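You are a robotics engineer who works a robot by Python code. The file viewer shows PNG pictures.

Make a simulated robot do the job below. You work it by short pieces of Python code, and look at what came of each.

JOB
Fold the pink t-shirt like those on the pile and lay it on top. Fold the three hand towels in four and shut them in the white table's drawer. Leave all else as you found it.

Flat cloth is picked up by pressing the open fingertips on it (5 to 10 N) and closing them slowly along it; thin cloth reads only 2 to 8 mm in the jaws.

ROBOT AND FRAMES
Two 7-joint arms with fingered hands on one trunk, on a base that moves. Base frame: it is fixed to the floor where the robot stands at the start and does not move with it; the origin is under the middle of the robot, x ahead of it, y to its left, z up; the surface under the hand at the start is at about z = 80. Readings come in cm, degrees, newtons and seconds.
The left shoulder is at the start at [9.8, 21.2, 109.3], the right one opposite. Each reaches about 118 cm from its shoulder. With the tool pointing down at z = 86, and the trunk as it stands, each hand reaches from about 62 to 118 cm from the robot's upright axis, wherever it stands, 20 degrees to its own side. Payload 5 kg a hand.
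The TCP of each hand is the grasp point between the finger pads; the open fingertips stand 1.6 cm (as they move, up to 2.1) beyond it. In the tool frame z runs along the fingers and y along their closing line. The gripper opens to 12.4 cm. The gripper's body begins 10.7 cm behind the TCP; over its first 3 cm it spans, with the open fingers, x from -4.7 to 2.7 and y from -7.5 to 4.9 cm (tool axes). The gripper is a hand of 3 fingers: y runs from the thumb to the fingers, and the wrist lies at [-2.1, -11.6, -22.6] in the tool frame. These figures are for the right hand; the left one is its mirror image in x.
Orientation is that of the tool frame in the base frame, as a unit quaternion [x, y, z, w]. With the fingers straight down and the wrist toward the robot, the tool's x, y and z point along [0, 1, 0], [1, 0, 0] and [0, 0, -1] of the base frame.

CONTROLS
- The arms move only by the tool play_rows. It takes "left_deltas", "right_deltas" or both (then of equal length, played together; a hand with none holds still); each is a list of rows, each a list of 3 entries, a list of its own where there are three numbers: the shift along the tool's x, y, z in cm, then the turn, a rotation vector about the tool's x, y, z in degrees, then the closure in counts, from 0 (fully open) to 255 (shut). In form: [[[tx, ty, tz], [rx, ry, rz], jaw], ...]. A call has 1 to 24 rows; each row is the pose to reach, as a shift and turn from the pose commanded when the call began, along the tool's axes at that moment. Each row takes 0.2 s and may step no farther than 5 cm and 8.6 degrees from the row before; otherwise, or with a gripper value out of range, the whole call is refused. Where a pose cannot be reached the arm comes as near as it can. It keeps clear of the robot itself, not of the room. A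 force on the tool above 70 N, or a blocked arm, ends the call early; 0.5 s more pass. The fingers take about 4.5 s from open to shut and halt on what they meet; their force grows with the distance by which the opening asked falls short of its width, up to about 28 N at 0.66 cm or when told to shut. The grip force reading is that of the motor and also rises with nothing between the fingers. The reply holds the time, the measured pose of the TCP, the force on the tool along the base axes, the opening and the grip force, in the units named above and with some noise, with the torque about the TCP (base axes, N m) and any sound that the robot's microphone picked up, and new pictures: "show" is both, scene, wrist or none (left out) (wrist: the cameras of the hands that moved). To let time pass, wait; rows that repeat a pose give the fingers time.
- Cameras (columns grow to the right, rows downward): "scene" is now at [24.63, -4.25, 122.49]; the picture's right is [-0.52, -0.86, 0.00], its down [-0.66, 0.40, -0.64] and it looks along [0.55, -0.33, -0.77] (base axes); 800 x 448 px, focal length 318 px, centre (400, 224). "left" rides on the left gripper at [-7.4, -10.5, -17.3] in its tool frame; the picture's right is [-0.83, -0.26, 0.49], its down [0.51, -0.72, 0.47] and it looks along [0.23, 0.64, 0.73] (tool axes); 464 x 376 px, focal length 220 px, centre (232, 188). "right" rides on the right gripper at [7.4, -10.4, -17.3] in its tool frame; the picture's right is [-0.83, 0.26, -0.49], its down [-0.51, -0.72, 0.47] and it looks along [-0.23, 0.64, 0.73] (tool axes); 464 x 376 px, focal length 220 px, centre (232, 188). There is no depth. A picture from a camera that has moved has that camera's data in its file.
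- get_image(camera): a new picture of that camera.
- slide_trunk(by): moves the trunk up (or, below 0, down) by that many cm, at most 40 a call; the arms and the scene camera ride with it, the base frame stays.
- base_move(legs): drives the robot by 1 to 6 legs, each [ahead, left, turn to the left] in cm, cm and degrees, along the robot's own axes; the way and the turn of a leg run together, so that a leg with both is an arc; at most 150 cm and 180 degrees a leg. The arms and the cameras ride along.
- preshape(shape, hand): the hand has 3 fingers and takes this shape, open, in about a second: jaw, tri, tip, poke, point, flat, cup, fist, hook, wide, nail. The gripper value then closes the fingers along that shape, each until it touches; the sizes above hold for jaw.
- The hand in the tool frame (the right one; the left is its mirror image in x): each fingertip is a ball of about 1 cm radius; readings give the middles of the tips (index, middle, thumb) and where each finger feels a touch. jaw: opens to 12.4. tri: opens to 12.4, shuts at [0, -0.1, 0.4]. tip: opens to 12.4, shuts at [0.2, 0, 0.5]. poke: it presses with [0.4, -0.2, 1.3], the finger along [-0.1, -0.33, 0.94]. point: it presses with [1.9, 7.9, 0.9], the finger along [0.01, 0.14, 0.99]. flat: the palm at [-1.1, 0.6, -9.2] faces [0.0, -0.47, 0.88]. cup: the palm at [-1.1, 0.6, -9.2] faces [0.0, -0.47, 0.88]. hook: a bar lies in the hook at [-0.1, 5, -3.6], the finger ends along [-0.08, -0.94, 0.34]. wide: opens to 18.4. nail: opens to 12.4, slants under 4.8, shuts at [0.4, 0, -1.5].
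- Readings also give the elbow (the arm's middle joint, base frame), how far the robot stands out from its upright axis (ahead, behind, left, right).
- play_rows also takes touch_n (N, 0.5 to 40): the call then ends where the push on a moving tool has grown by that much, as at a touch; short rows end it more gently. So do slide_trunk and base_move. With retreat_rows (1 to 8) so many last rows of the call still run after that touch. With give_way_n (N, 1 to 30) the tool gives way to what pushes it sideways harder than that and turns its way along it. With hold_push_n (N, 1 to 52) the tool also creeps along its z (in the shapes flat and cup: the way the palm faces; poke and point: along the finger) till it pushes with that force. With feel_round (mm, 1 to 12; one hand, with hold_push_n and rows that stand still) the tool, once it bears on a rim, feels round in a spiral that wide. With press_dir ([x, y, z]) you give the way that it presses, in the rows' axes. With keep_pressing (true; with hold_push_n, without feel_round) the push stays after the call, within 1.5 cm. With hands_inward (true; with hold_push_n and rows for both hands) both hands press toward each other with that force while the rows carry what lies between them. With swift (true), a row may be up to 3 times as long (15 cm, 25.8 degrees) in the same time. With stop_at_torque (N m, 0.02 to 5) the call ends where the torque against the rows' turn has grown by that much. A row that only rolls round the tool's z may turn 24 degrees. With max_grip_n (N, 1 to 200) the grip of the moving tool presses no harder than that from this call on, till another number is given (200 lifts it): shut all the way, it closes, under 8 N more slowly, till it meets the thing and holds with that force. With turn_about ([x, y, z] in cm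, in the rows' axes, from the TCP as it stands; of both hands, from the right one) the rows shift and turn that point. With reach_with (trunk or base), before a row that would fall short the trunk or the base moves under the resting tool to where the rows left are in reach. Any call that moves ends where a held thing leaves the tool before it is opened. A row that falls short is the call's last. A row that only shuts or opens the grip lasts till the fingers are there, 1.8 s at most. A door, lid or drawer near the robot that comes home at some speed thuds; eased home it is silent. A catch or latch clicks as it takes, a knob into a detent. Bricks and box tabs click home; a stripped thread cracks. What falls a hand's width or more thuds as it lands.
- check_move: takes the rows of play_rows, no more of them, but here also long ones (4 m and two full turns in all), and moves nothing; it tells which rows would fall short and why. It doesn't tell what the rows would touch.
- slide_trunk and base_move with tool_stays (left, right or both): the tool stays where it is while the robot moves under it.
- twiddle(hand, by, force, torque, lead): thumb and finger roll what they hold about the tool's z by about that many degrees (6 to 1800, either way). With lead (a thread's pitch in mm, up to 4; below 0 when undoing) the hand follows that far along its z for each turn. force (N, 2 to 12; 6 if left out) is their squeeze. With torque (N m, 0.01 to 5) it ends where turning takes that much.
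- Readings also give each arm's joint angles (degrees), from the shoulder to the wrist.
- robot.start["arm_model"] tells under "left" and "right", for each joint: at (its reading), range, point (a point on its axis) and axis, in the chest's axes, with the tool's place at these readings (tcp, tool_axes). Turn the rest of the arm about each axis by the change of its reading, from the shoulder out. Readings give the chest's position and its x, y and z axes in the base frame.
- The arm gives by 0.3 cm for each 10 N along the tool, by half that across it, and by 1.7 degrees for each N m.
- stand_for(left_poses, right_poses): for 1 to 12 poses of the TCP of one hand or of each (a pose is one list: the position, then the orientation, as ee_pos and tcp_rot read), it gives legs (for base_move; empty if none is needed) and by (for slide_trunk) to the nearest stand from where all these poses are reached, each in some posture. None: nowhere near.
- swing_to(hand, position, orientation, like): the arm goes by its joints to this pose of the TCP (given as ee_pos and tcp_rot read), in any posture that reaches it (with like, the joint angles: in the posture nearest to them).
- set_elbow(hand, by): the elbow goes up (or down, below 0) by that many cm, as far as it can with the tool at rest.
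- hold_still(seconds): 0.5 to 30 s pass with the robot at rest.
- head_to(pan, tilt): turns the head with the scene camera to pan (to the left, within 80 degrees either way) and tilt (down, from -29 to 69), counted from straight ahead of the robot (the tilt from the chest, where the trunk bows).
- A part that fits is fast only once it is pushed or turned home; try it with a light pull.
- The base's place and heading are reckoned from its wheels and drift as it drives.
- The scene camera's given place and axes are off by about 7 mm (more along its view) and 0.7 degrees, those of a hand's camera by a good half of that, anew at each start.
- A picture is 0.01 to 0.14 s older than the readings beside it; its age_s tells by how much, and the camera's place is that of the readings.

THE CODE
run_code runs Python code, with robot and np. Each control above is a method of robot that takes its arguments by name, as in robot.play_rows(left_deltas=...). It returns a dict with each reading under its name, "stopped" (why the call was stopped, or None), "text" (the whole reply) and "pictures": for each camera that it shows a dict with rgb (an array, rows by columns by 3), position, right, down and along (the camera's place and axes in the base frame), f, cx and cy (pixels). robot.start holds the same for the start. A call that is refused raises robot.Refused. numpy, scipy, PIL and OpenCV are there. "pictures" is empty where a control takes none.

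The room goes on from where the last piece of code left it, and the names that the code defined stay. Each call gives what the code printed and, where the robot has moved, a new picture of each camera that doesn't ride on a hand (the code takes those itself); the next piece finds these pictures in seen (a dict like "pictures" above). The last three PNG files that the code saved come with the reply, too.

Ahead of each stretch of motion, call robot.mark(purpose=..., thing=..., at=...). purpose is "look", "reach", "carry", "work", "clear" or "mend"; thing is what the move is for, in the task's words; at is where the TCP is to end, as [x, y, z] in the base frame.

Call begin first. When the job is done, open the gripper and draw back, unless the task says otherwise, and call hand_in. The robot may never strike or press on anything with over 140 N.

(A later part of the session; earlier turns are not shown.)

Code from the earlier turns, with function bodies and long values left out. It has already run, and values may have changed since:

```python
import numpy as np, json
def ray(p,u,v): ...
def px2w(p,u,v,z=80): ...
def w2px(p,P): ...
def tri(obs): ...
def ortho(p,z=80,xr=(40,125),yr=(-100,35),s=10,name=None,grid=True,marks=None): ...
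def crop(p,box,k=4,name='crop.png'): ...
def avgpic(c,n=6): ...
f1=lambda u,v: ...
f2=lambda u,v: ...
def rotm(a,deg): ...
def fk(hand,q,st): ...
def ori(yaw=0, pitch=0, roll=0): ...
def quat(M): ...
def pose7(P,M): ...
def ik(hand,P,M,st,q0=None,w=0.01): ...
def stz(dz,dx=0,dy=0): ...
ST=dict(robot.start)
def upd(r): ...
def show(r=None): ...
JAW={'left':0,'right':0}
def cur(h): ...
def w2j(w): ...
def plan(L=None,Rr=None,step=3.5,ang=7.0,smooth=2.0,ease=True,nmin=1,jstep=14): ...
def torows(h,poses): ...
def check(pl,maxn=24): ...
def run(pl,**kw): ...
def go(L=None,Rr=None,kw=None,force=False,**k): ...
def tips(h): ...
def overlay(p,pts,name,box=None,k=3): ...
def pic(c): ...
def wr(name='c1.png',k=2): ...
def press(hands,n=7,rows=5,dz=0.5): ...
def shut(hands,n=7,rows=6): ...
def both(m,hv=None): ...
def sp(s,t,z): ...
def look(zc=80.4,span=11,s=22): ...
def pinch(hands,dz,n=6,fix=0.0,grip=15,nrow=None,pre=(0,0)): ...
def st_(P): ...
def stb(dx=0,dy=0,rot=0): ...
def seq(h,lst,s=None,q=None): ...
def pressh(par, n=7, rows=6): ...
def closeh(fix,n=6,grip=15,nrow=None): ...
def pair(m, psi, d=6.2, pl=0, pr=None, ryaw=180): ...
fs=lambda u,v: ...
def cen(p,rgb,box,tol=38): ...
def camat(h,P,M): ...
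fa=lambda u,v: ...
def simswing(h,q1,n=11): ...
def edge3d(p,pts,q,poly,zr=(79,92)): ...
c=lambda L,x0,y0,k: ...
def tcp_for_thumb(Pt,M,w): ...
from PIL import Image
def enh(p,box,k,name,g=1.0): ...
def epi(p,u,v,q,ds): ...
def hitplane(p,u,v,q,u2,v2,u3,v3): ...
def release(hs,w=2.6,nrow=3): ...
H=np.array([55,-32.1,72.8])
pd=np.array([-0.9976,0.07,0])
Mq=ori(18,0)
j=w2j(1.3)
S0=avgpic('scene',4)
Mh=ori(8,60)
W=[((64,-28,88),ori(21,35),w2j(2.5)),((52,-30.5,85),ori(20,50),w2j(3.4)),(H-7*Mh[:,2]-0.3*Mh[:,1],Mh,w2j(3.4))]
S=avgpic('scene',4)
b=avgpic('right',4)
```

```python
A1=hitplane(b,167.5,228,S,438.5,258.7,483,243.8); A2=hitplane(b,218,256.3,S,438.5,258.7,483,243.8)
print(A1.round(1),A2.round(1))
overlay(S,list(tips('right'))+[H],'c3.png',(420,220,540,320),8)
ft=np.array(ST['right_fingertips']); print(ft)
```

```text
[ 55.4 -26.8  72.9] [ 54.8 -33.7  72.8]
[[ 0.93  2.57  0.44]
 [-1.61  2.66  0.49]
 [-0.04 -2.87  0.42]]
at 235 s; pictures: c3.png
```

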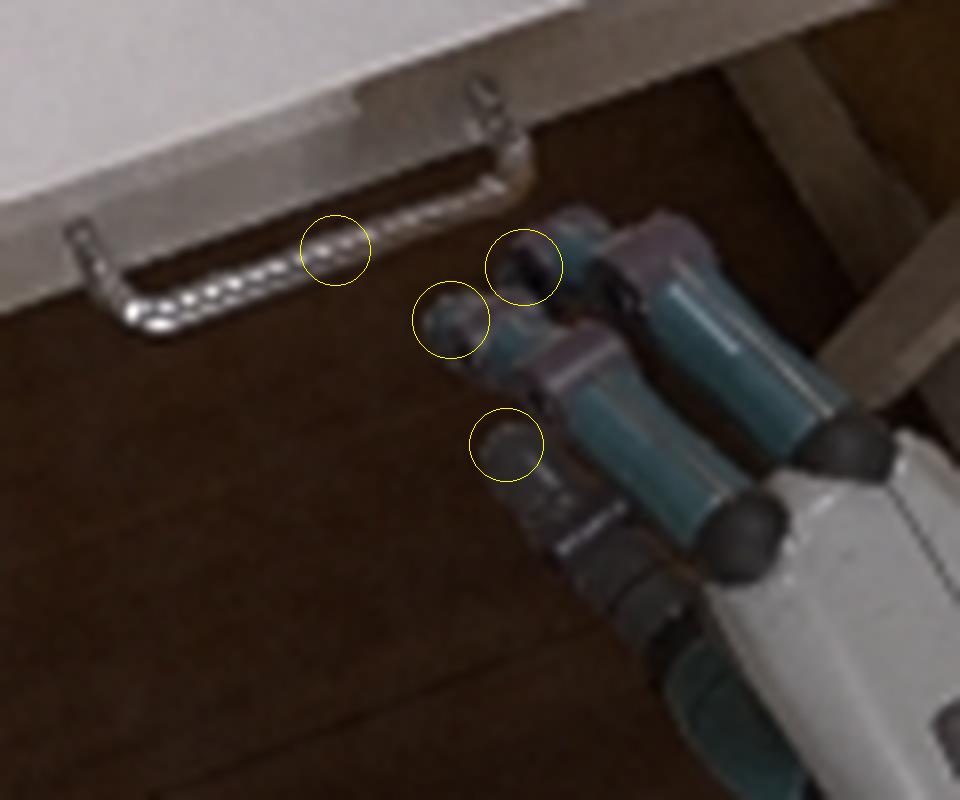

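```python
Mh=ori(2,61)
Hg=np.array([54.95,-31.7,72.85])+0.2*Mh[:,2]
r=go(None,[(Hg-3*Mh[:,2]-0.35*Mh[:,1],Mh,w2j(2.9))],step=2.5)
r=go(None,[(Hg-0.35*Mh[:,1],Mh,w2j(2.9))],step=1.0,kw=dict(touch_n=5))
if not r['stopped']:
    rows=[[[0,0.35*min(1,k/4),0],[0,0,0],int(JAW['right']+(255-JAW['right'])*min(1,k/5))] for k in range(1,8)]
    r=upd(robot.play_rows(right_deltas=rows,max_grip_n=28)); JAW['right']=255; show(r); print(ST['right_fingertips'])
b=avgpic('right',2); Image.fromarray(b['rgb']).resize((928,752),Image.LANCZOS).save('c1.png')
```

```text
left [81.08, 16.14, 92.42] F [-0.5, 0.3, -0.1] w 2.44 g 0.1 q [73.8, 69.2, -70.5, 130.7, 13.4, -49.6, 72.0] el [38.29, 59.7, 114.3]
right [52.36, -31.82, 73.87] F [-0.1, -0.2, 0.5] w 2.93 g 0.1 q [31.4, 65.5, -91.6, 119.0, -93.2, -90.7, 126.5] el [24.9, -68.2, 103.7]
left [81.07, 16.15, 92.39] F [-0.3, 0.4, -0.2] w 2.44 g 0.0 q [73.7, 69.1, -70.5, 130.7, 13.3, -49.5, 72.0] el [38.31, 59.72, 114.4]
right [54.96, -31.65, 72.45] F [-0.1, 0.3, 0.1] w 2.95 g 0.2 q [33.7, 63.9, -91.4, 116.4, -91.1, -89.1, 127.6] el [26.12, -67.5, 102.71]
left [81.01, 16.16, 92.44] F [-0.3, 0.3, -0.4] w 2.44 g 0.1 q [73.7, 69.1, -70.5, 130.7, 13.3, -49.5, 72.0] el [38.31, 59.72, 114.4]
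right [54.94, -31.64, 72.85] F [-3.2, 1.4, 3.9] w 0.95 g 27.5 q [33.7, 64.2, -91.3, 116.9, -91.1, -89.0, 127.5] el [26.0, -67.69, 102.98]
[[0.79, 1.3, 0.48], [-1.59, 1.37, 0.39], [0.06, -0.85, 0.11]]
at 240 s; pictures: scene, c1.png
```

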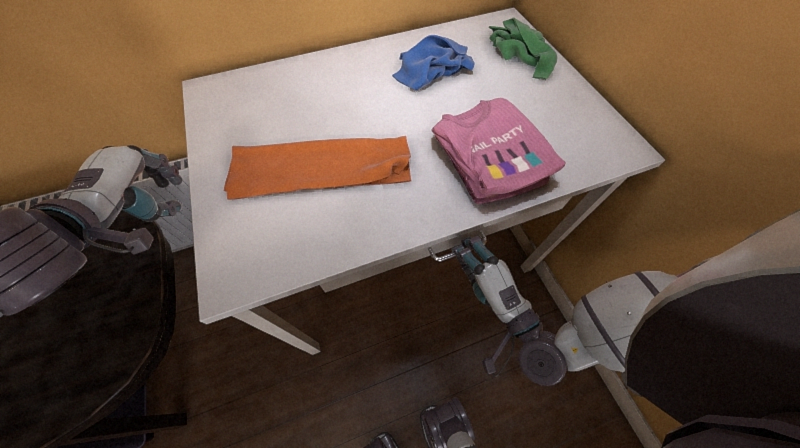

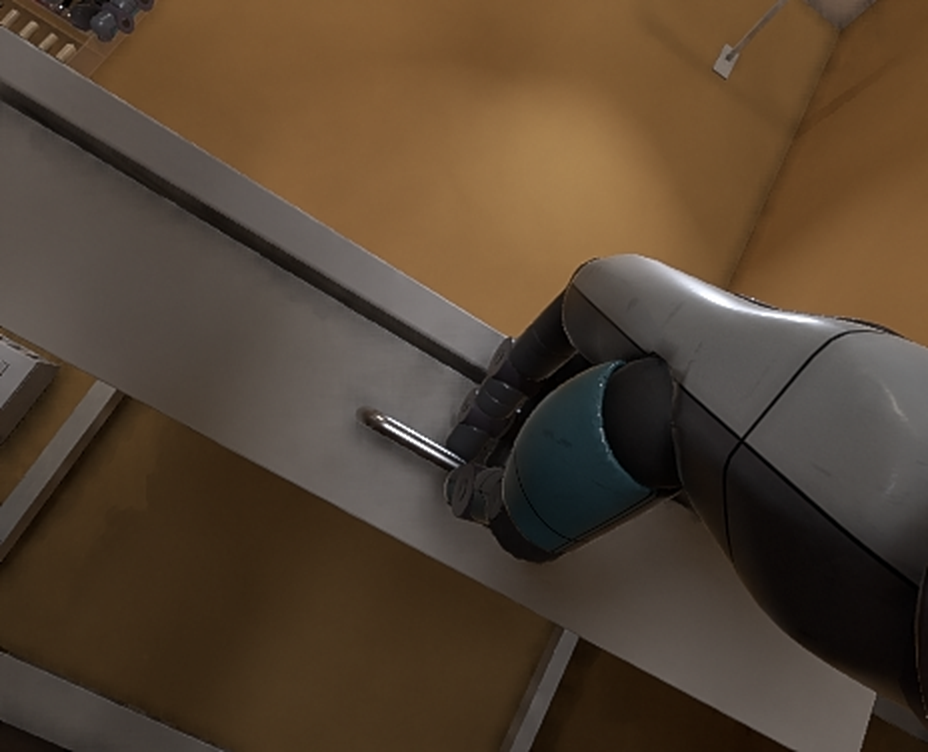

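```python
P,M=cur('right')
robot.mark(purpose='work',thing="white table's drawer",at=list((P+25*pd).round(1)))
r=go(None,[(P+25*pd,M)],step=1.3,kw=dict(give_way_n=10))
print(r['text'][:300])
S=avgpic('scene',4)
Image.fromarray(S['rgb']).resize((1600,896),Image.LANCZOS).save('c3.png')
```

```text
STOPPED: stopped in row 4 (right hand): the held thing left the tool; the commanded pose is now the measured one
left [81.11, 16.15, 92.36] F [-0.1, 0.4, -0.4] w 2.44 g 0.0 q [73.8, 69.1, -70.5, 130.7, 13.3, -49.5, 72.0] el [38.31, 59.72, 114.4]
right [53.42, -31.6, 72.84] F [0.0, -0.6, 0.2] w 0.44 g 24.9 q [31.9, 64.4, -91.2, 117.4, -92.4, -89.9, 127.1] el [25.3, -67.68, 102.99]
t: 240.7
left_ee_pos: [81.11, 16.15, 92.36]
left_tcp_rot: [0.765, 0.614, 0.101, 0.166]
left_contact_force: [-0.1, 0.4, -0.4]
left_torque: [-0.08, -0.03, -0.08]
left_width: 2.44
left_finger_force: 0.0
left_shape: jaw
left_fingertips: [[-0.77, 2.28, 0.57], [1.54, 2.24, 0.49], [-0.01, -2.42, 0.37]]
lef
at 241 s; pictures: scene, c3.png
```

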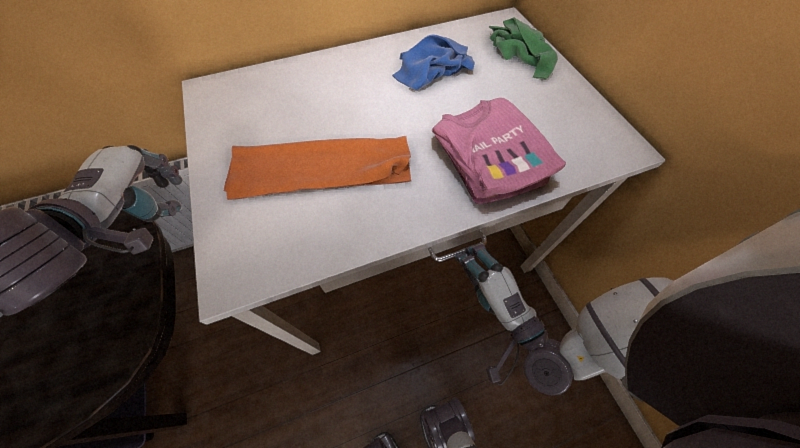

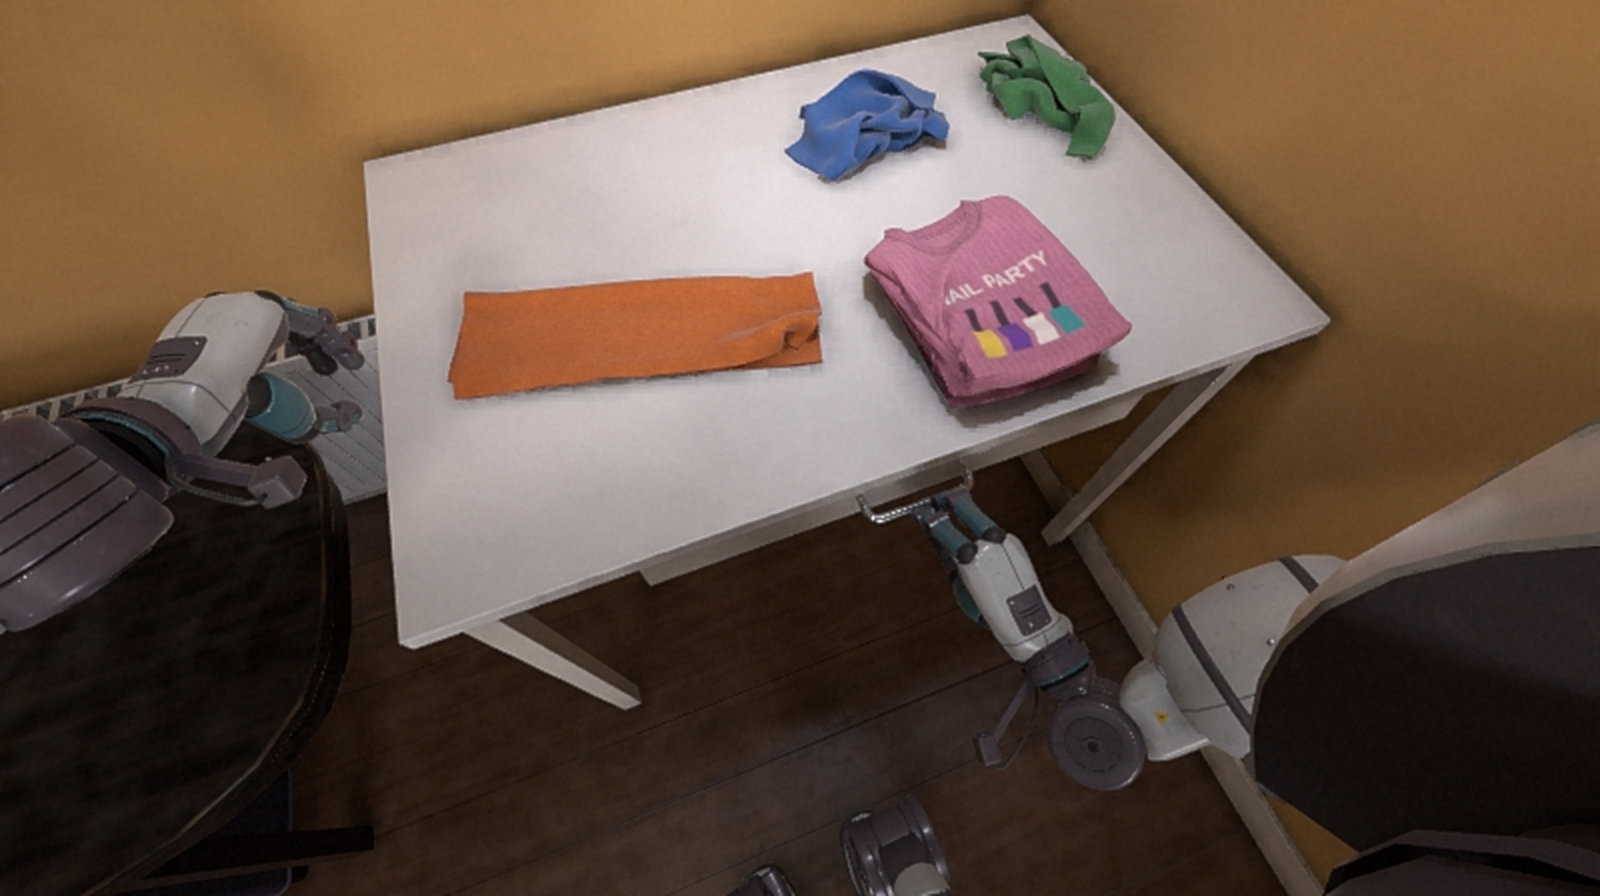

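```python
print(r['text'])
b2=avgpic('right',6); S=avgpic('scene',8)
enh(b2,(160,170,280,270),9,'c1.png',1.6)
enh(S,(420,225,520,300),11,'c3.png',1.6)
```

```text
t: 240.7
left_ee_pos: [81.11, 16.15, 92.36]
left_tcp_rot: [0.765, 0.614, 0.101, 0.166]
left_contact_force: [-0.1, 0.4, -0.4]
left_torque: [-0.08, -0.03, -0.08]
left_width: 2.44
left_finger_force: 0.0
left_shape: jaw
left_fingertips: [[-0.77, 2.28, 0.57], [1.54, 2.24, 0.49], [-0.01, -2.42, 0.37]]
left_joint angles: [73.8, 69.1, -70.5, 130.7, 13.3, -49.5, 72.0]
left_elbow: [38.31, 59.72, 114.4]
right_ee_pos: [53.42, -31.6, 72.84]
right_tcp_rot: [0.598, 0.621, 0.364, 0.354]
right_contact_force: [0.0, -0.6, 0.2]
right_torque: [-0.01, 0.04, 0.11]
right_width: 0.44
right_finger_force: 24.9
right_shape: jaw
right_fingertips: [[0.86, 1.02, 0.45], [-1.51, 0.61, 0.17], [0.1, -0.17, -0.13]]
right_joint angles: [31.9, 64.4, -91.2, 117.4, -92.4, -89.9, 127.1]
right_elbow: [25.3, -67.68, 102.99]
right joints allow a turn about the tool's z of: [180.0, -100.0]
trunk travel left (down, up): [-45.9, 10.4]
robot x, y, heading: [15.9, -4.6, -0.0]
stands out: [71.0, 26.0, 73.0, 71.0]
chest position: [20.55, -4.96, 127.52]
chest axes: [[0.908, 0.0006, -0.419], [-0.0007, 1.0, -0.0001], [0.419, 0.0004, 0.908]]
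head pan, tilt: [-25.1, 61.9]
stopped in row 4 (right hand): the held thing left the tool; the commanded pose is now the measured one
at 241 s; pictures: c1.png, c3.png
```

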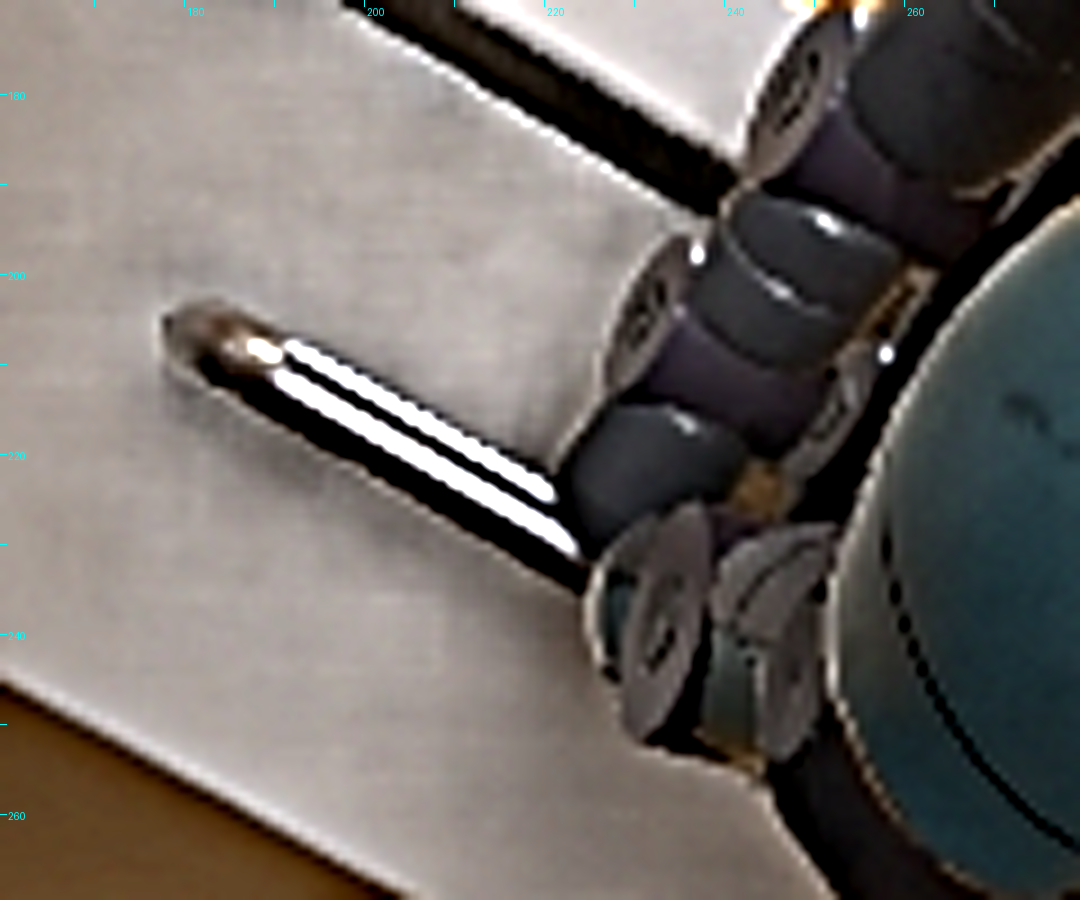

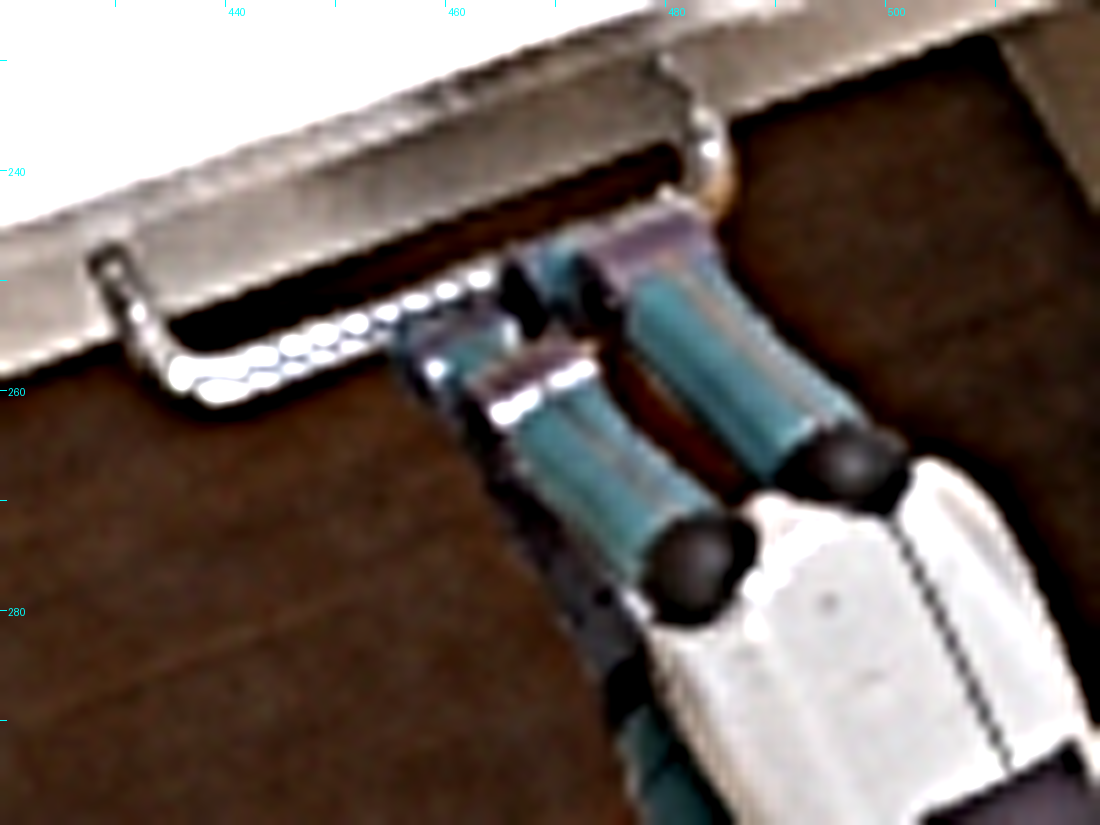

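```python
P,M=cur('right')
def tooln(p,u,v,xt):
    o,d=ray(p,u,v); o=(o-P)@M; d=d@M; t=(xt-o[0])/d[0]; return o+t*d
for n,uv,xt in [('DIP',(231,205),1.9),('PIP',(248,178),2.1),('tip',(230,223),0.86),('thIP',(233,240),1.1),('thMP',(246,245),1.2)]:
    print(n,tooln(b2,*uv,xt).round(1))
B1=hitplane(b2,190,210,S,438.5,258.5,483,243.8); B2=hitplane(b2,222,228,S,438.5,258.5,483,243.8); print(B1.round(2),B2.round(2))
# front face: post foot, table edge
print(tri([(b2,181,207),(S,429.5,248)]))
print(hitplane(b2,220,186,S,425,247,470,231).round(1))
```

```text
DIP [ 1.9  1.5 -1.7]
PIP [ 2.1  3.  -4.2]
tip [ 0.9  0.7 -0.1]
thIP [ 1.1 -2.1 -2.6]
thMP [ 1.2 -3.5 -5.2]
[ 55.54 -26.93  72.78] [ 55.17 -30.65  72.75]
(array([ 58.80342872, -26.00637827,  72.64077485]), [np.float64(0.14942258328583158), np.float64(0.14942258328584315)])
[ 57.6 -28.7  76.9]
at 241 s; pictures: none, as the robot has not moved
```

```python
Mh=ori(2,52); Hb=np.array([55.1,-31.7,72.77]); Hg=Hb+0.95*Mh[:,2]; j=w2j(2.6)
robot.mark(purpose='mend',thing="white table's drawer",at=list(Hg.round(1)))
r=go(None,[(Hb-2.6*Mh[:,2]-0.4*Mh[:,1],Mh,j),(Hb-2.2*Mh[:,2]-0.4*Mh[:,1],Mh,j)],step=1.0,nmin=5,jstep=10)
r=go(None,[(Hg-0.4*Mh[:,1],Mh,j)],step=0.8,kw=dict(touch_n=4))
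P,M=cur('right'); print(((P-Hb)@M).round(2))
rows=[[[0,0.3*min(1,k/4),0],[0,0,0],int(JAW['right']+(255-JAW['right'])*min(1,k/5))] for k in range(1,8)]
r=upd(robot.play_rows(right_deltas=rows,max_grip_n=28)); JAW['right']=255; show(r); print(ST['right_fingertips'])
b=avgpic('right',2); enh(b,(160,170,280,270),9,'c1.png',1.6)
```

```text
left [81.05, 16.14, 92.39] F [-0.4, 0.1, -0.3] w 2.44 g 0.1 q [73.7, 69.1, -70.5, 130.7, 13.3, -49.5, 72.0] el [38.31, 59.72, 114.4]
right [53.14, -31.75, 73.95] F [-0.1, -0.6, -0.1] w 2.64 g 0.1 q [32.4, 68.5, -90.7, 124.5, -84.6, -84.4, 123.9] el [25.11, -69.3, 106.01]
STOPPED: stopped in row 6 (right hand): the force on the tool changed by as much as was asked; the commanded pose now lies on the row's line, as far along as the tool got
left [81.03, 16.14, 92.41] F [-0.3, 0.1, -0.3] w 2.44 g 0.1 q [73.8, 69.1, -70.5, 130.7, 13.3, -49.5, 72.0] el [38.31, 59.72, 114.4]
right [55.08, -31.7, 72.04] F [-2.4, 0.2, -1.1] w 2.64 g 0.0 q [33.1, 66.7, -89.2, 121.6, -83.0, -82.5, 124.7] el [25.6, -68.69, 104.69]
[ 0.   -0.59  0.43]
left [81.05, 16.13, 92.39] F [-0.3, 0.3, -0.3] w 2.44 g 0.1 q [73.8, 69.1, -70.5, 130.7, 13.3, -49.5, 72.0] el [38.31, 59.72, 114.4]
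right [55.35, -31.7, 72.41] F [0.4, -1.2, 1.1] w 1.36 g 28.0 q [33.4, 67.2, -89.1, 122.1, -82.9, -81.9, 124.8] el [25.69, -68.81, 105.11]
[[0.85, 1.61, 0.38], [-1.57, 1.29, 0.45], [0.27, -0.88, -0.07]]
at 247 s; pictures: scene, c1.png
```

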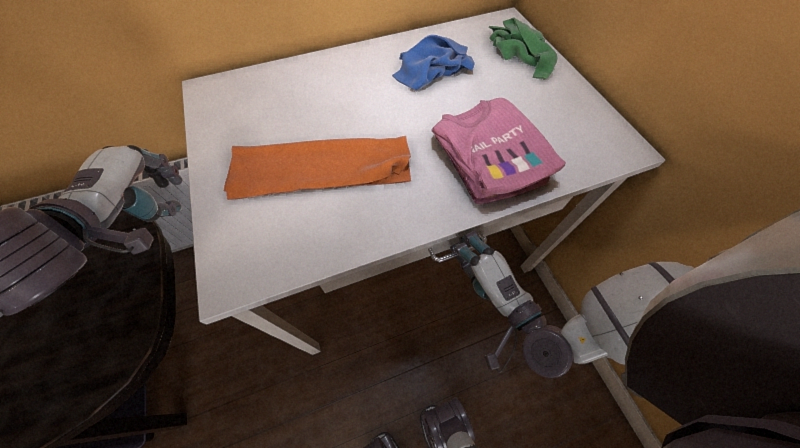

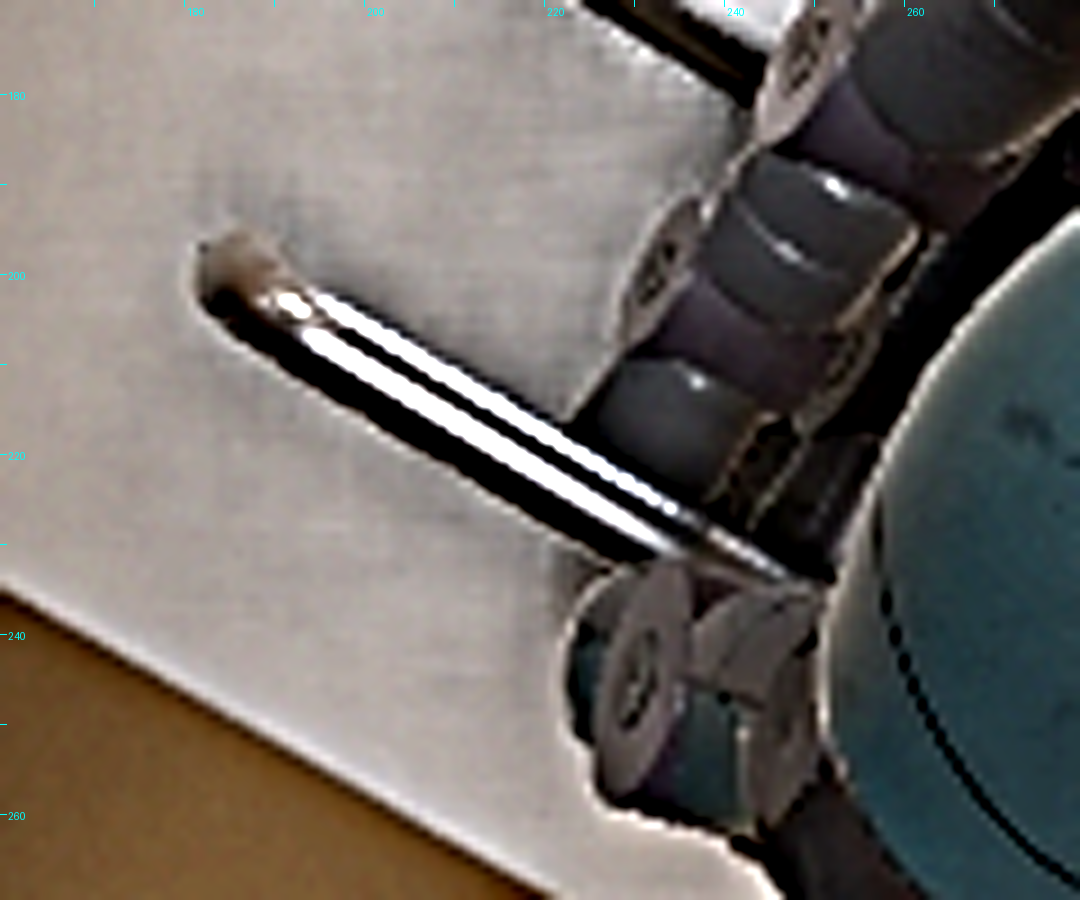

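```python
P,M=cur('right')
robot.mark(purpose='work',thing="white table's drawer",at=list((P+25*pd).round(1)))
r=go(None,[(P+4*pd,M)],step=0.6,ease=False,kw=dict(touch_n=25))
print(ST['right_fingertips']); print(r['text'][-300:])
```

```text
left [81.07, 16.15, 92.37] F [-0.3, 0.5, -0.2] w 2.44 g 0.0 q [73.7, 69.1, -70.5, 130.7, 13.3, -49.5, 72.0] el [38.31, 59.72, 114.4]
right [51.61, -31.41, 72.39] F [5.1, -0.8, 0.7] w 1.32 g 27.7 q [30.0, 67.3, -90.1, 122.8, -86.2, -84.8, 124.4] el [24.29, -68.89, 104.99]
[[0.93, 1.7, 0.46], [-1.54, 1.48, 0.38], [0.11, -0.84, -0.02]]
s z of: [180.0, -100.0]
trunk travel left (down, up): [-45.9, 10.4]
robot x, y, heading: [15.9, -4.6, -0.0]
stands out: [71.0, 26.0, 73.0, 72.0]
chest position: [20.51, -4.96, 127.53]
chest axes: [[0.9082, 0.0007, -0.4186], [-0.0007, 1.0, 0.0], [0.4186, 0.0003, 0.9082]]
head pan, tilt: [-25.1, 61.9]
at 249 s; pictures: scene
```

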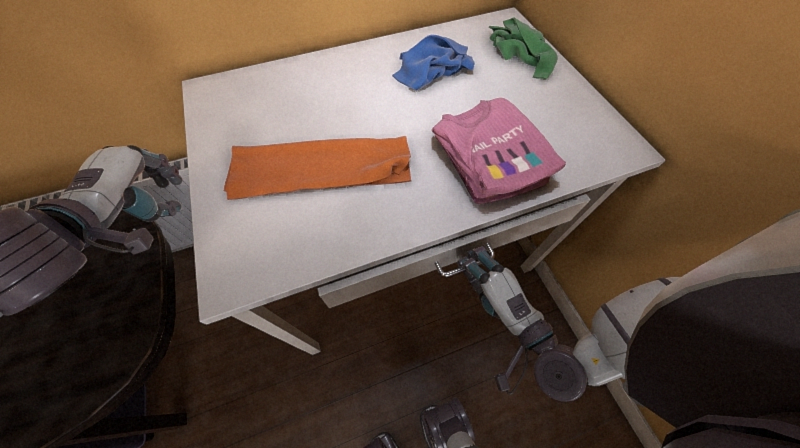

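```python
P,M=cur('right')
r=go(None,[(P+21.2*pd,M)],step=1.4)
print(ST['right_fingertips'])
S=avgpic('scene',4)
Image.fromarray(S['rgb']).resize((1600,896),Image.LANCZOS).save('c3.png')
```

```text
left [81.09, 16.17, 92.36] F [-0.4, 0.6, 0.0] w 2.44 g 0.0 q [73.9, 69.2, -70.5, 130.8, 13.4, -49.6, 72.0] el [38.3, 59.69, 114.29]
right [30.43, -29.85, 72.3] F [5.4, 4.2, -2.9] w 1.23 g 28.0 q [14.1, 63.3, -99.5, 119.4, -104.1, -101.7, 121.7] el [17.21, -67.3, 102.5]
[[1.03, 1.62, 0.55], [-1.54, 1.4, 0.37], [0.21, -0.94, 0.1]]
at 252 s; pictures: scene, c3.png
```

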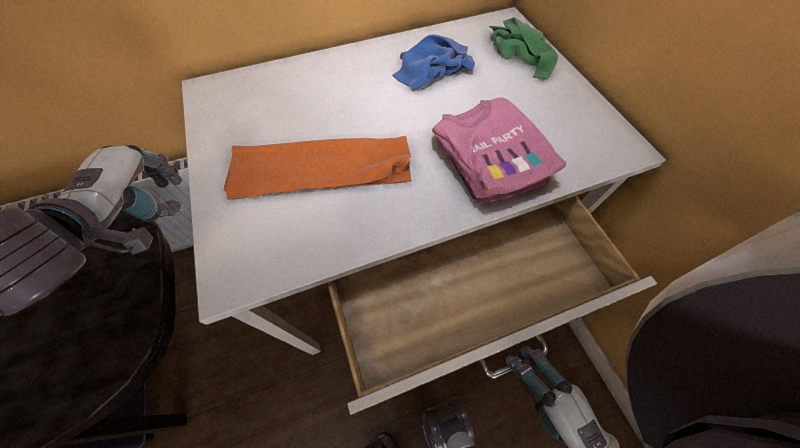

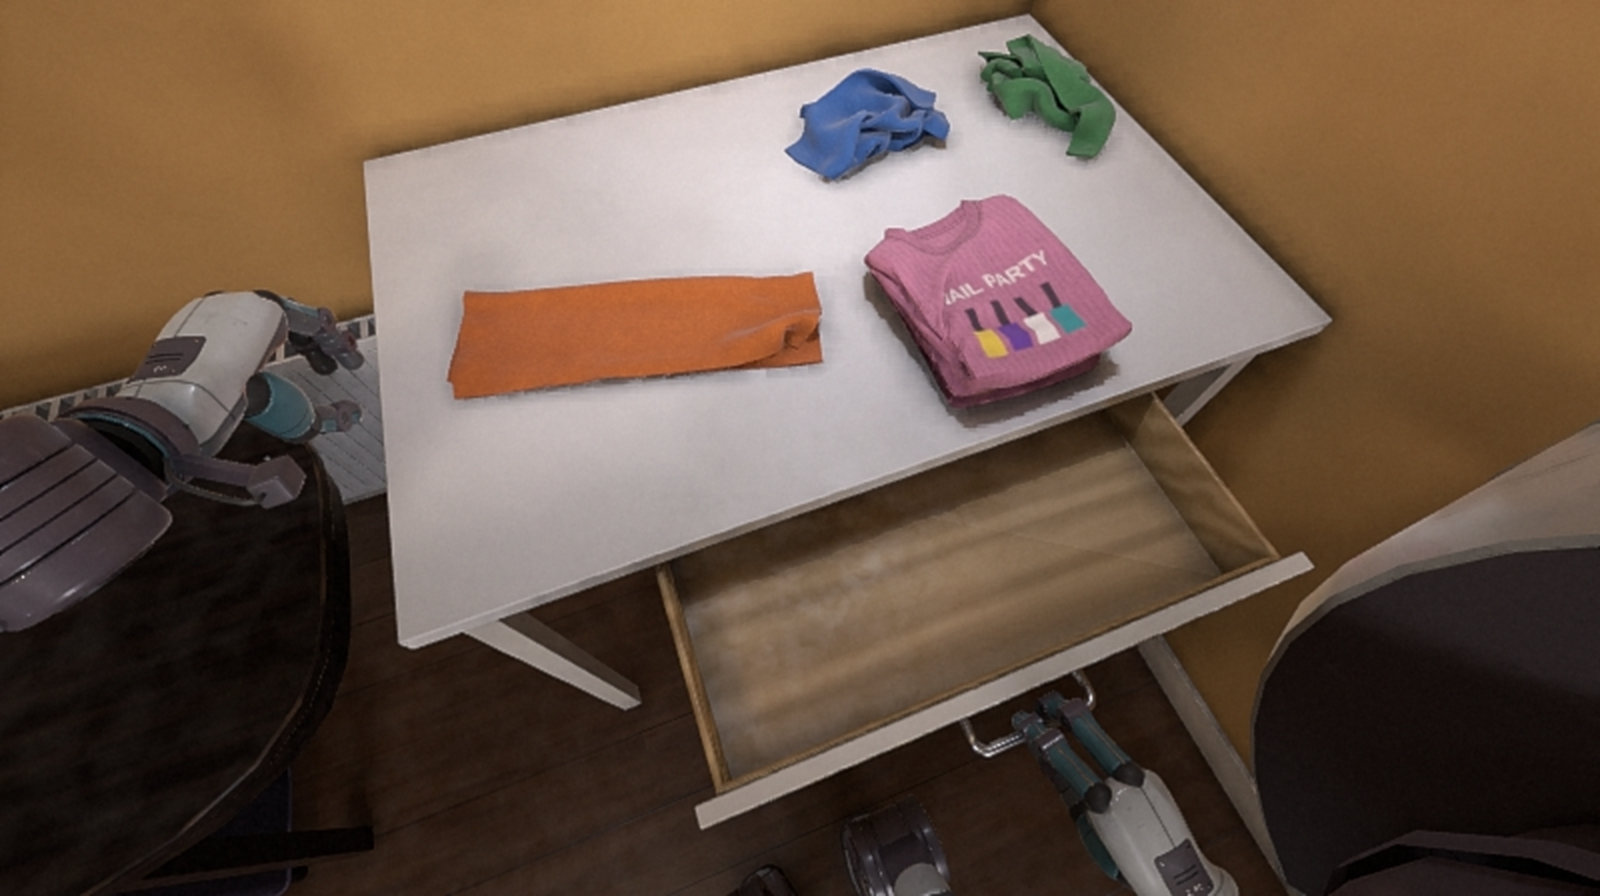

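```python
for n,uv in [('Lfar',(334,283.5)),('Lnear',(365,390.5)),('Rfar',(574,197.5)),('Rnear',(634,278.5)),('fr L',(348,404)),('fr R',(651,276))]:
    print(n,px2w(S,*uv,76.6).round(1),px2w(S,*uv,77.4).round(1))
for z in (68,69,70): print(z,[px2w(S,*uv,z).round(1) for uv in [(555,212.5),(611,286),(345,310),(362,380)]])
ortho(S,81,(65,105),(-40,25),16,'c3.png')
ortho(S,69,(25,70),(-72,8),13,'c2.png')
```

```text
Lfar [58.6 -3.4 76.6] [58.3 -3.5 77.4]
Lnear [37.8 -2.  76.6] [37.8 -2.  77.4]
Rfar [ 54.5 -61.5  76.6] [ 54.3 -60.9  77.4]
Rnear [ 33.4 -59.8  76.6] [ 33.4 -59.2  77.4]
fr L [37.2  1.5 76.6] [37.1  1.4 77.4]
fr R [ 32.4 -63.4  76.6] [ 32.4 -62.7  77.4]
68 [array([ 55.6, -61.4,  68. ]), array([ 34.2, -60.8,  68. ]), array([55., -3., 68.]), array([40.3, -1.3, 68. ])]
69 [array([ 55.3, -60.6,  69. ]), array([ 34.2, -60. ,  69. ]), array([54.7, -3.1, 69. ]), array([40.2, -1.4, 69. ])]
70 [array([ 55. , -59.9,  70. ]), array([ 34.2, -59.3,  70. ]), array([54.4, -3.2, 70. ]), array([40.1, -1.5, 70. ])]
at 252 s; pictures: c3.png, c2.png
```

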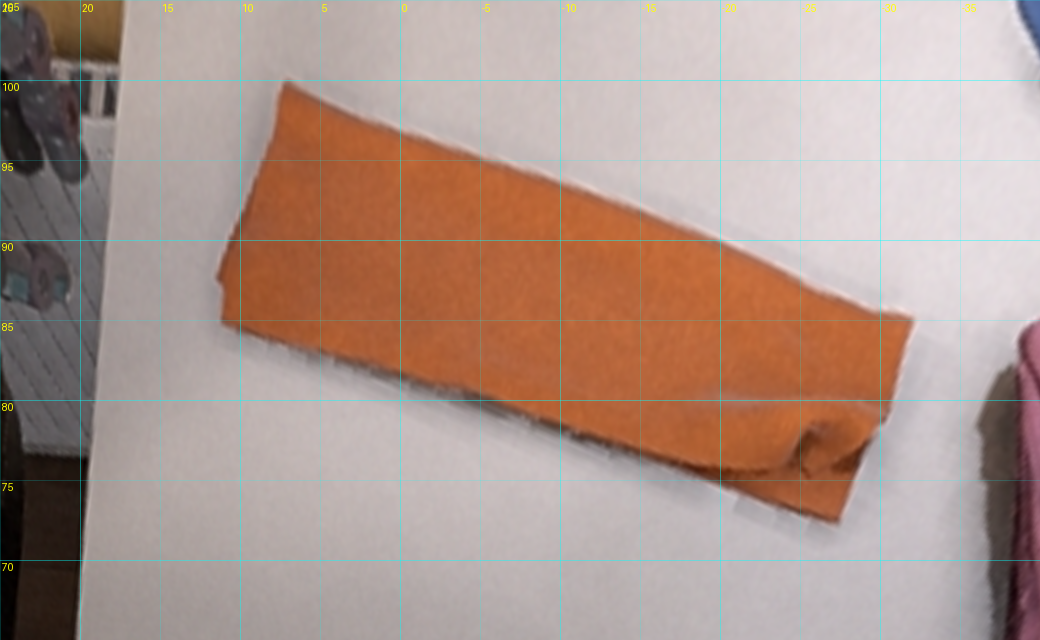

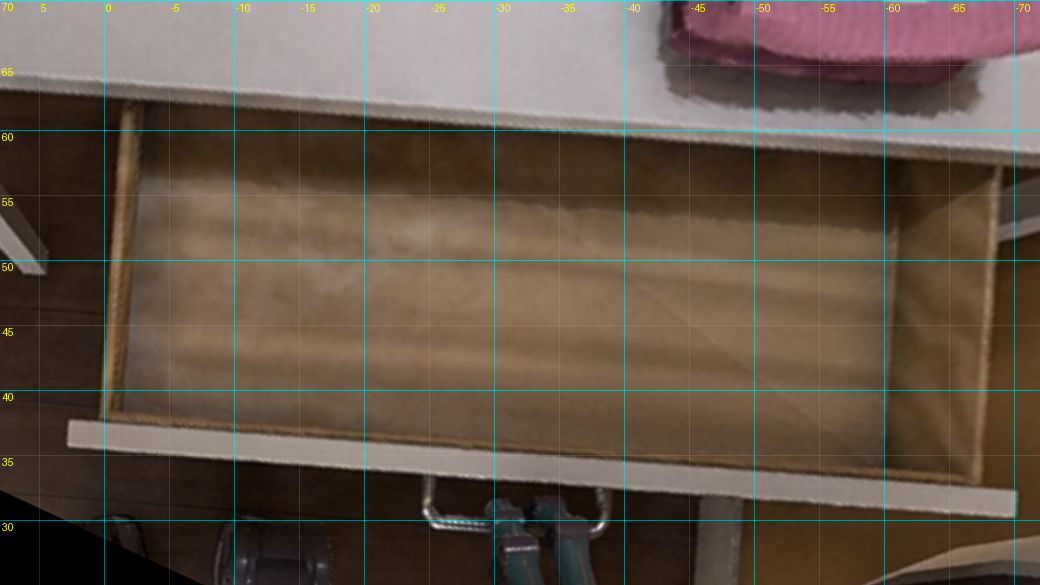

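```python
P,M=cur('right'); j=w2j(2.8)
robot.mark(purpose='clear',thing="white table's drawer",at=[27.5,-30.5,82])
r=upd(robot.play_rows(right_deltas=[[[0,-0.2,0],[0,0,0],int(j+20)],[[0,-0.3,0],[0,0,0],int(j)],[[0,-0.3,-0.5],[0,0,0],int(j)]])); JAW['right']=j
Rr=[(P-3.6*M[:,2],M,j),((27.5,-31,81),ori(12,54),j),((38,-31,84.8),ori(20,54),j),((52,-30.5,85.2),ori(20,50),j),((64,-28,88),ori(21,35),w2j(4)),((78,-24.8,88),ori(30,6),w2j(4.5))]
Pl,Ml=cur('left')
L=[(Pl,Ml),(Pl+[1,-1,0.5],ori(-20,20)),((85,12,94),ori(-40,16)),((87,8,95),ori(-65,10),w2j(4)),((88.5,4,95),ori(-88,5),w2j(6)),((89,0,94),ori(-108,2),w2j(7.5))]
robot.mark(purpose='reach',thing='orange hand towel',at=[78,-24.8,88])
r=go(L,Rr,smooth=1.5)
S=avgpic('scene',4); b=avgpic('right',4)
enh(b,(130,190,290,320),6,'c1.png',1.2)
enh(S,(350,120,450,200),10,'c3.png',1.2)
```

```text
left [89.0, -0.04, 93.98] F [-3.5, -1.7, 0.7] w 7.26 g 0.1 q [101.3, 35.5, -81.9, 83.5, 114.6, -71.0, -67.1] el [62.3, 41.2, 117.59]
right [78.09, -24.84, 87.99] F [0.3, 0.3, 0.3] w 4.53 g 0.2 q [84.4, 67.4, -79.5, 125.3, 44.0, -45.9, 40.3] el [41.28, -68.9, 116.3]
at 259 s; pictures: scene, c1.png, c3.png
```

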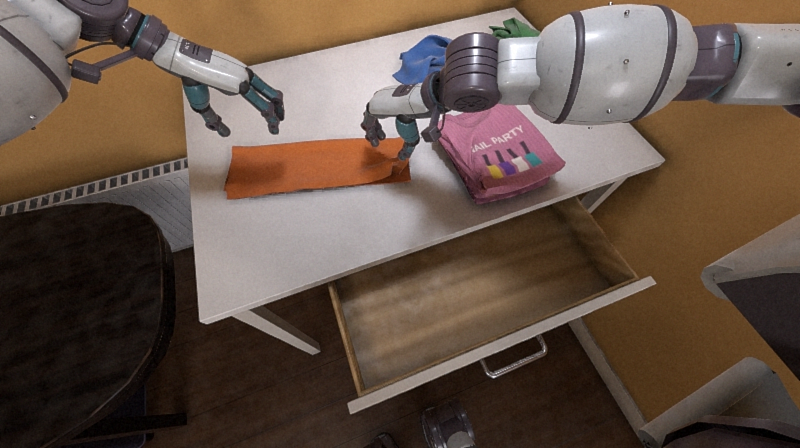

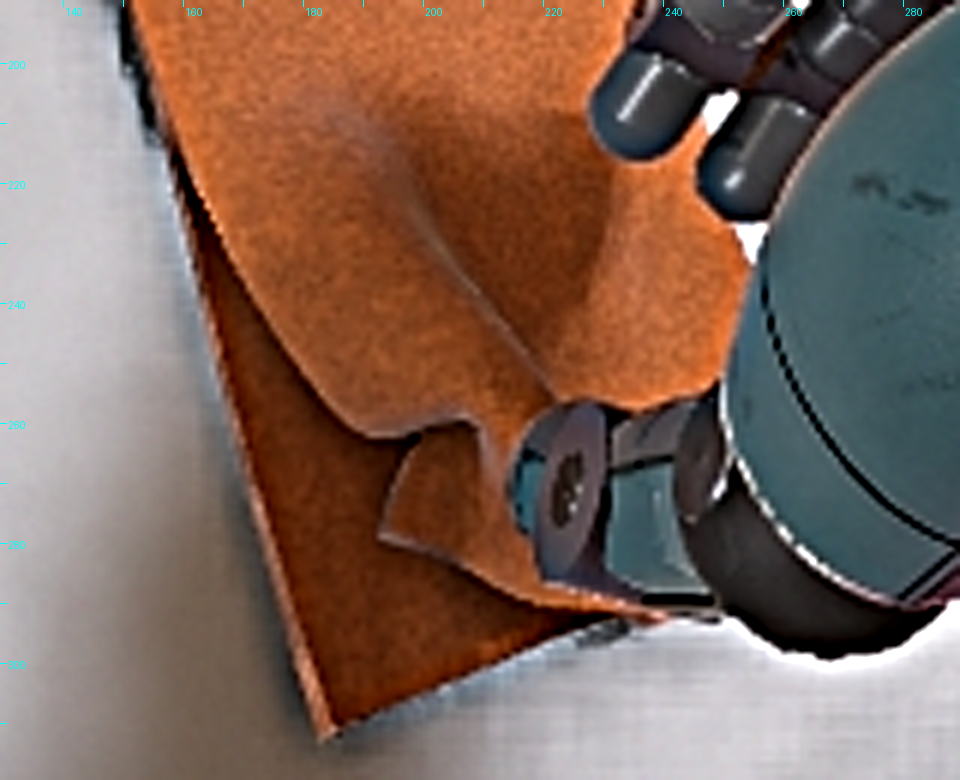

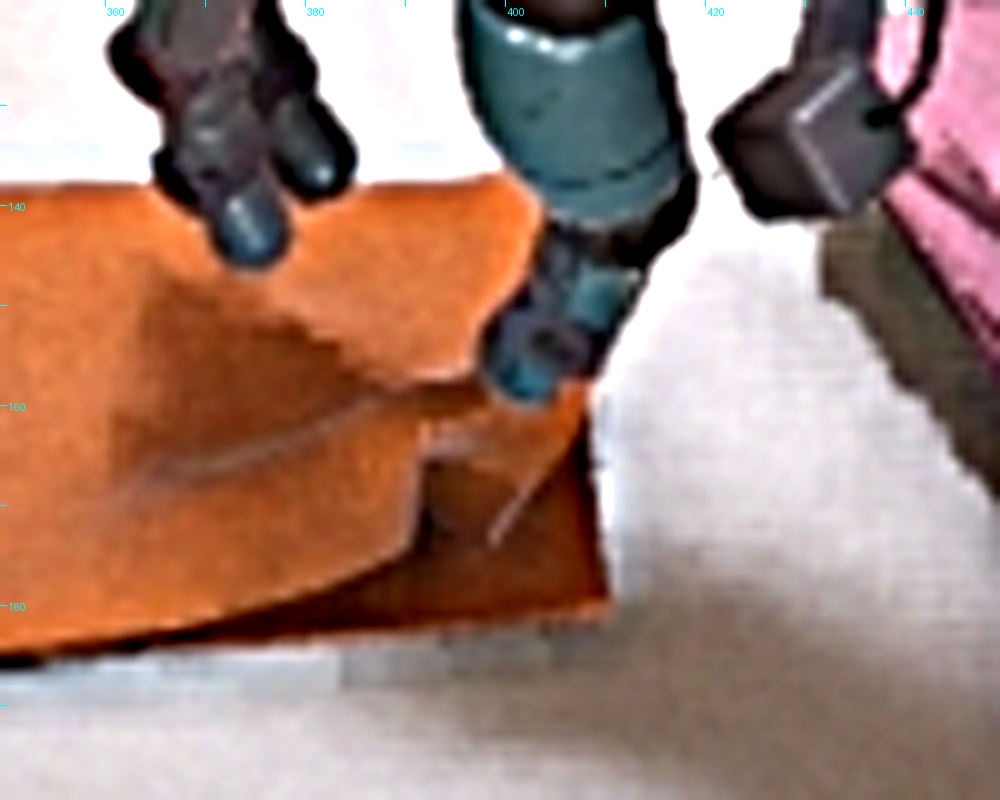

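```python
for n,u,v in [('tip',(193,278.5),(398.5,174)),('pleat',(209,260),(392,163)),('edge',(190,262),(390,174)),('B',(184,312),(410,180)),('ridge',(215,248),(388,159)),('side',(218,289),(407,164))]:
    X,res=tri([(b,*u),(S,*v)]); print(n,X.round(1),np.round(res,2))
```

```text
tip [ 76.1 -25.9  79.9] [0.11 0.11]
pleat [ 78.1 -25.4  81.8] [0.03 0.03]
edge [ 77.1 -24.2  79.6] [0.09 0.09]
B [ 73.5 -27.9  79.4] [0.05 0.05]
ridge [ 79.  -24.8  82.6] [0.06 0.06]
side [ 77.2 -28.6  81. ] [0.18 0.18]
at 259 s; pictures: none, as the robot has not moved
```

```python
T=px2w(b,193,278.5,81.3); Bq=px2w(b,184,312,80.8); print(T.round(1),Bq.round(1))
Mq=ori(37,0); w=ST['right_width']
Pt=np.array([T[0]+0.6,T[1]-0.6,0]); Pg=tcp_for_thumb(Pt,Mq,w); Pg[2]=82.85; print(Pg)
robot.mark(purpose='mend',thing='orange hand towel',at=list(Pg.round(1)))
r=go(None,[(Pg+[0,0,2.6],Mq),(Pg,Mq)],step=1.3,smooth=0.5)
n=7; j0=JAW['right']; j1=w2j(4.5+3.4)
rows=[[[0,-1.7*min(1,k/n),0],[0,0,0],int(round(j0+(j1-j0)*min(1,k/n)))] for k in range(1,n+2)]
r=upd(robot.play_rows(right_deltas=rows)); JAW['right']=j1; show(r)
P,M=cur('right')
r=go(None,[(P+[0,0,2.5],M),(P+[2,-3,10],ori(35,6))],step=2.5,smooth=0.6)
S=avgpic('scene',4); b=avgpic('right',4)
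enh(b,(110,170,290,330),5,'c1.png',1.2)
enh(S,(350,120,450,200),10,'c3.png',1.2)
```

```text
[ 75.5 -25.8  81.3] [ 73.  -27.7  80.8]
[ 78.70201021 -24.41324246  82.85      ]
left [89.01, -0.03, 93.98] F [-3.2, -1.5, 0.5] w 7.26 g 0.0 q [101.3, 35.5, -81.9, 83.5, 114.6, -71.0, -67.1] el [62.3, 41.2, 117.59]
right [78.75, -24.41, 82.83] F [0.3, 0.2, 1.1] w 4.53 g 0.0 q [84.7, 63.1, -82.5, 118.5, 51.9, -45.5, 28.0] el [44.1, -67.21, 114.71]
left [89.0, -0.03, 93.97] F [-3.5, -1.5, 0.5] w 7.26 g 0.0 q [101.3, 35.5, -81.9, 83.5, 114.6, -71.0, -67.1] el [62.3, 41.2, 117.59]
right [77.35, -25.43, 82.78] F [0.4, 0.7, 0.8] w 7.74 g 0.0 q [83.8, 65.1, -82.4, 120.2, 51.4, -44.8, 28.0] el [42.59, -68.01, 115.08]
left [89.01, -0.03, 93.95] F [-3.4, -1.7, 0.9] w 7.26 g 0.1 q [101.3, 35.5, -81.9, 83.5, 114.6, -71.0, -67.1] el [62.3, 41.2, 117.59]
right [79.38, -28.47, 92.79] F [0.2, 0.1, 0.2] w 7.77 g 0.1 q [89.7, 71.5, -78.5, 123.2, 60.4, -43.7, 24.3] el [39.5, -70.4, 119.52]
at 264 s; pictures: scene, c1.png, c3.png
```

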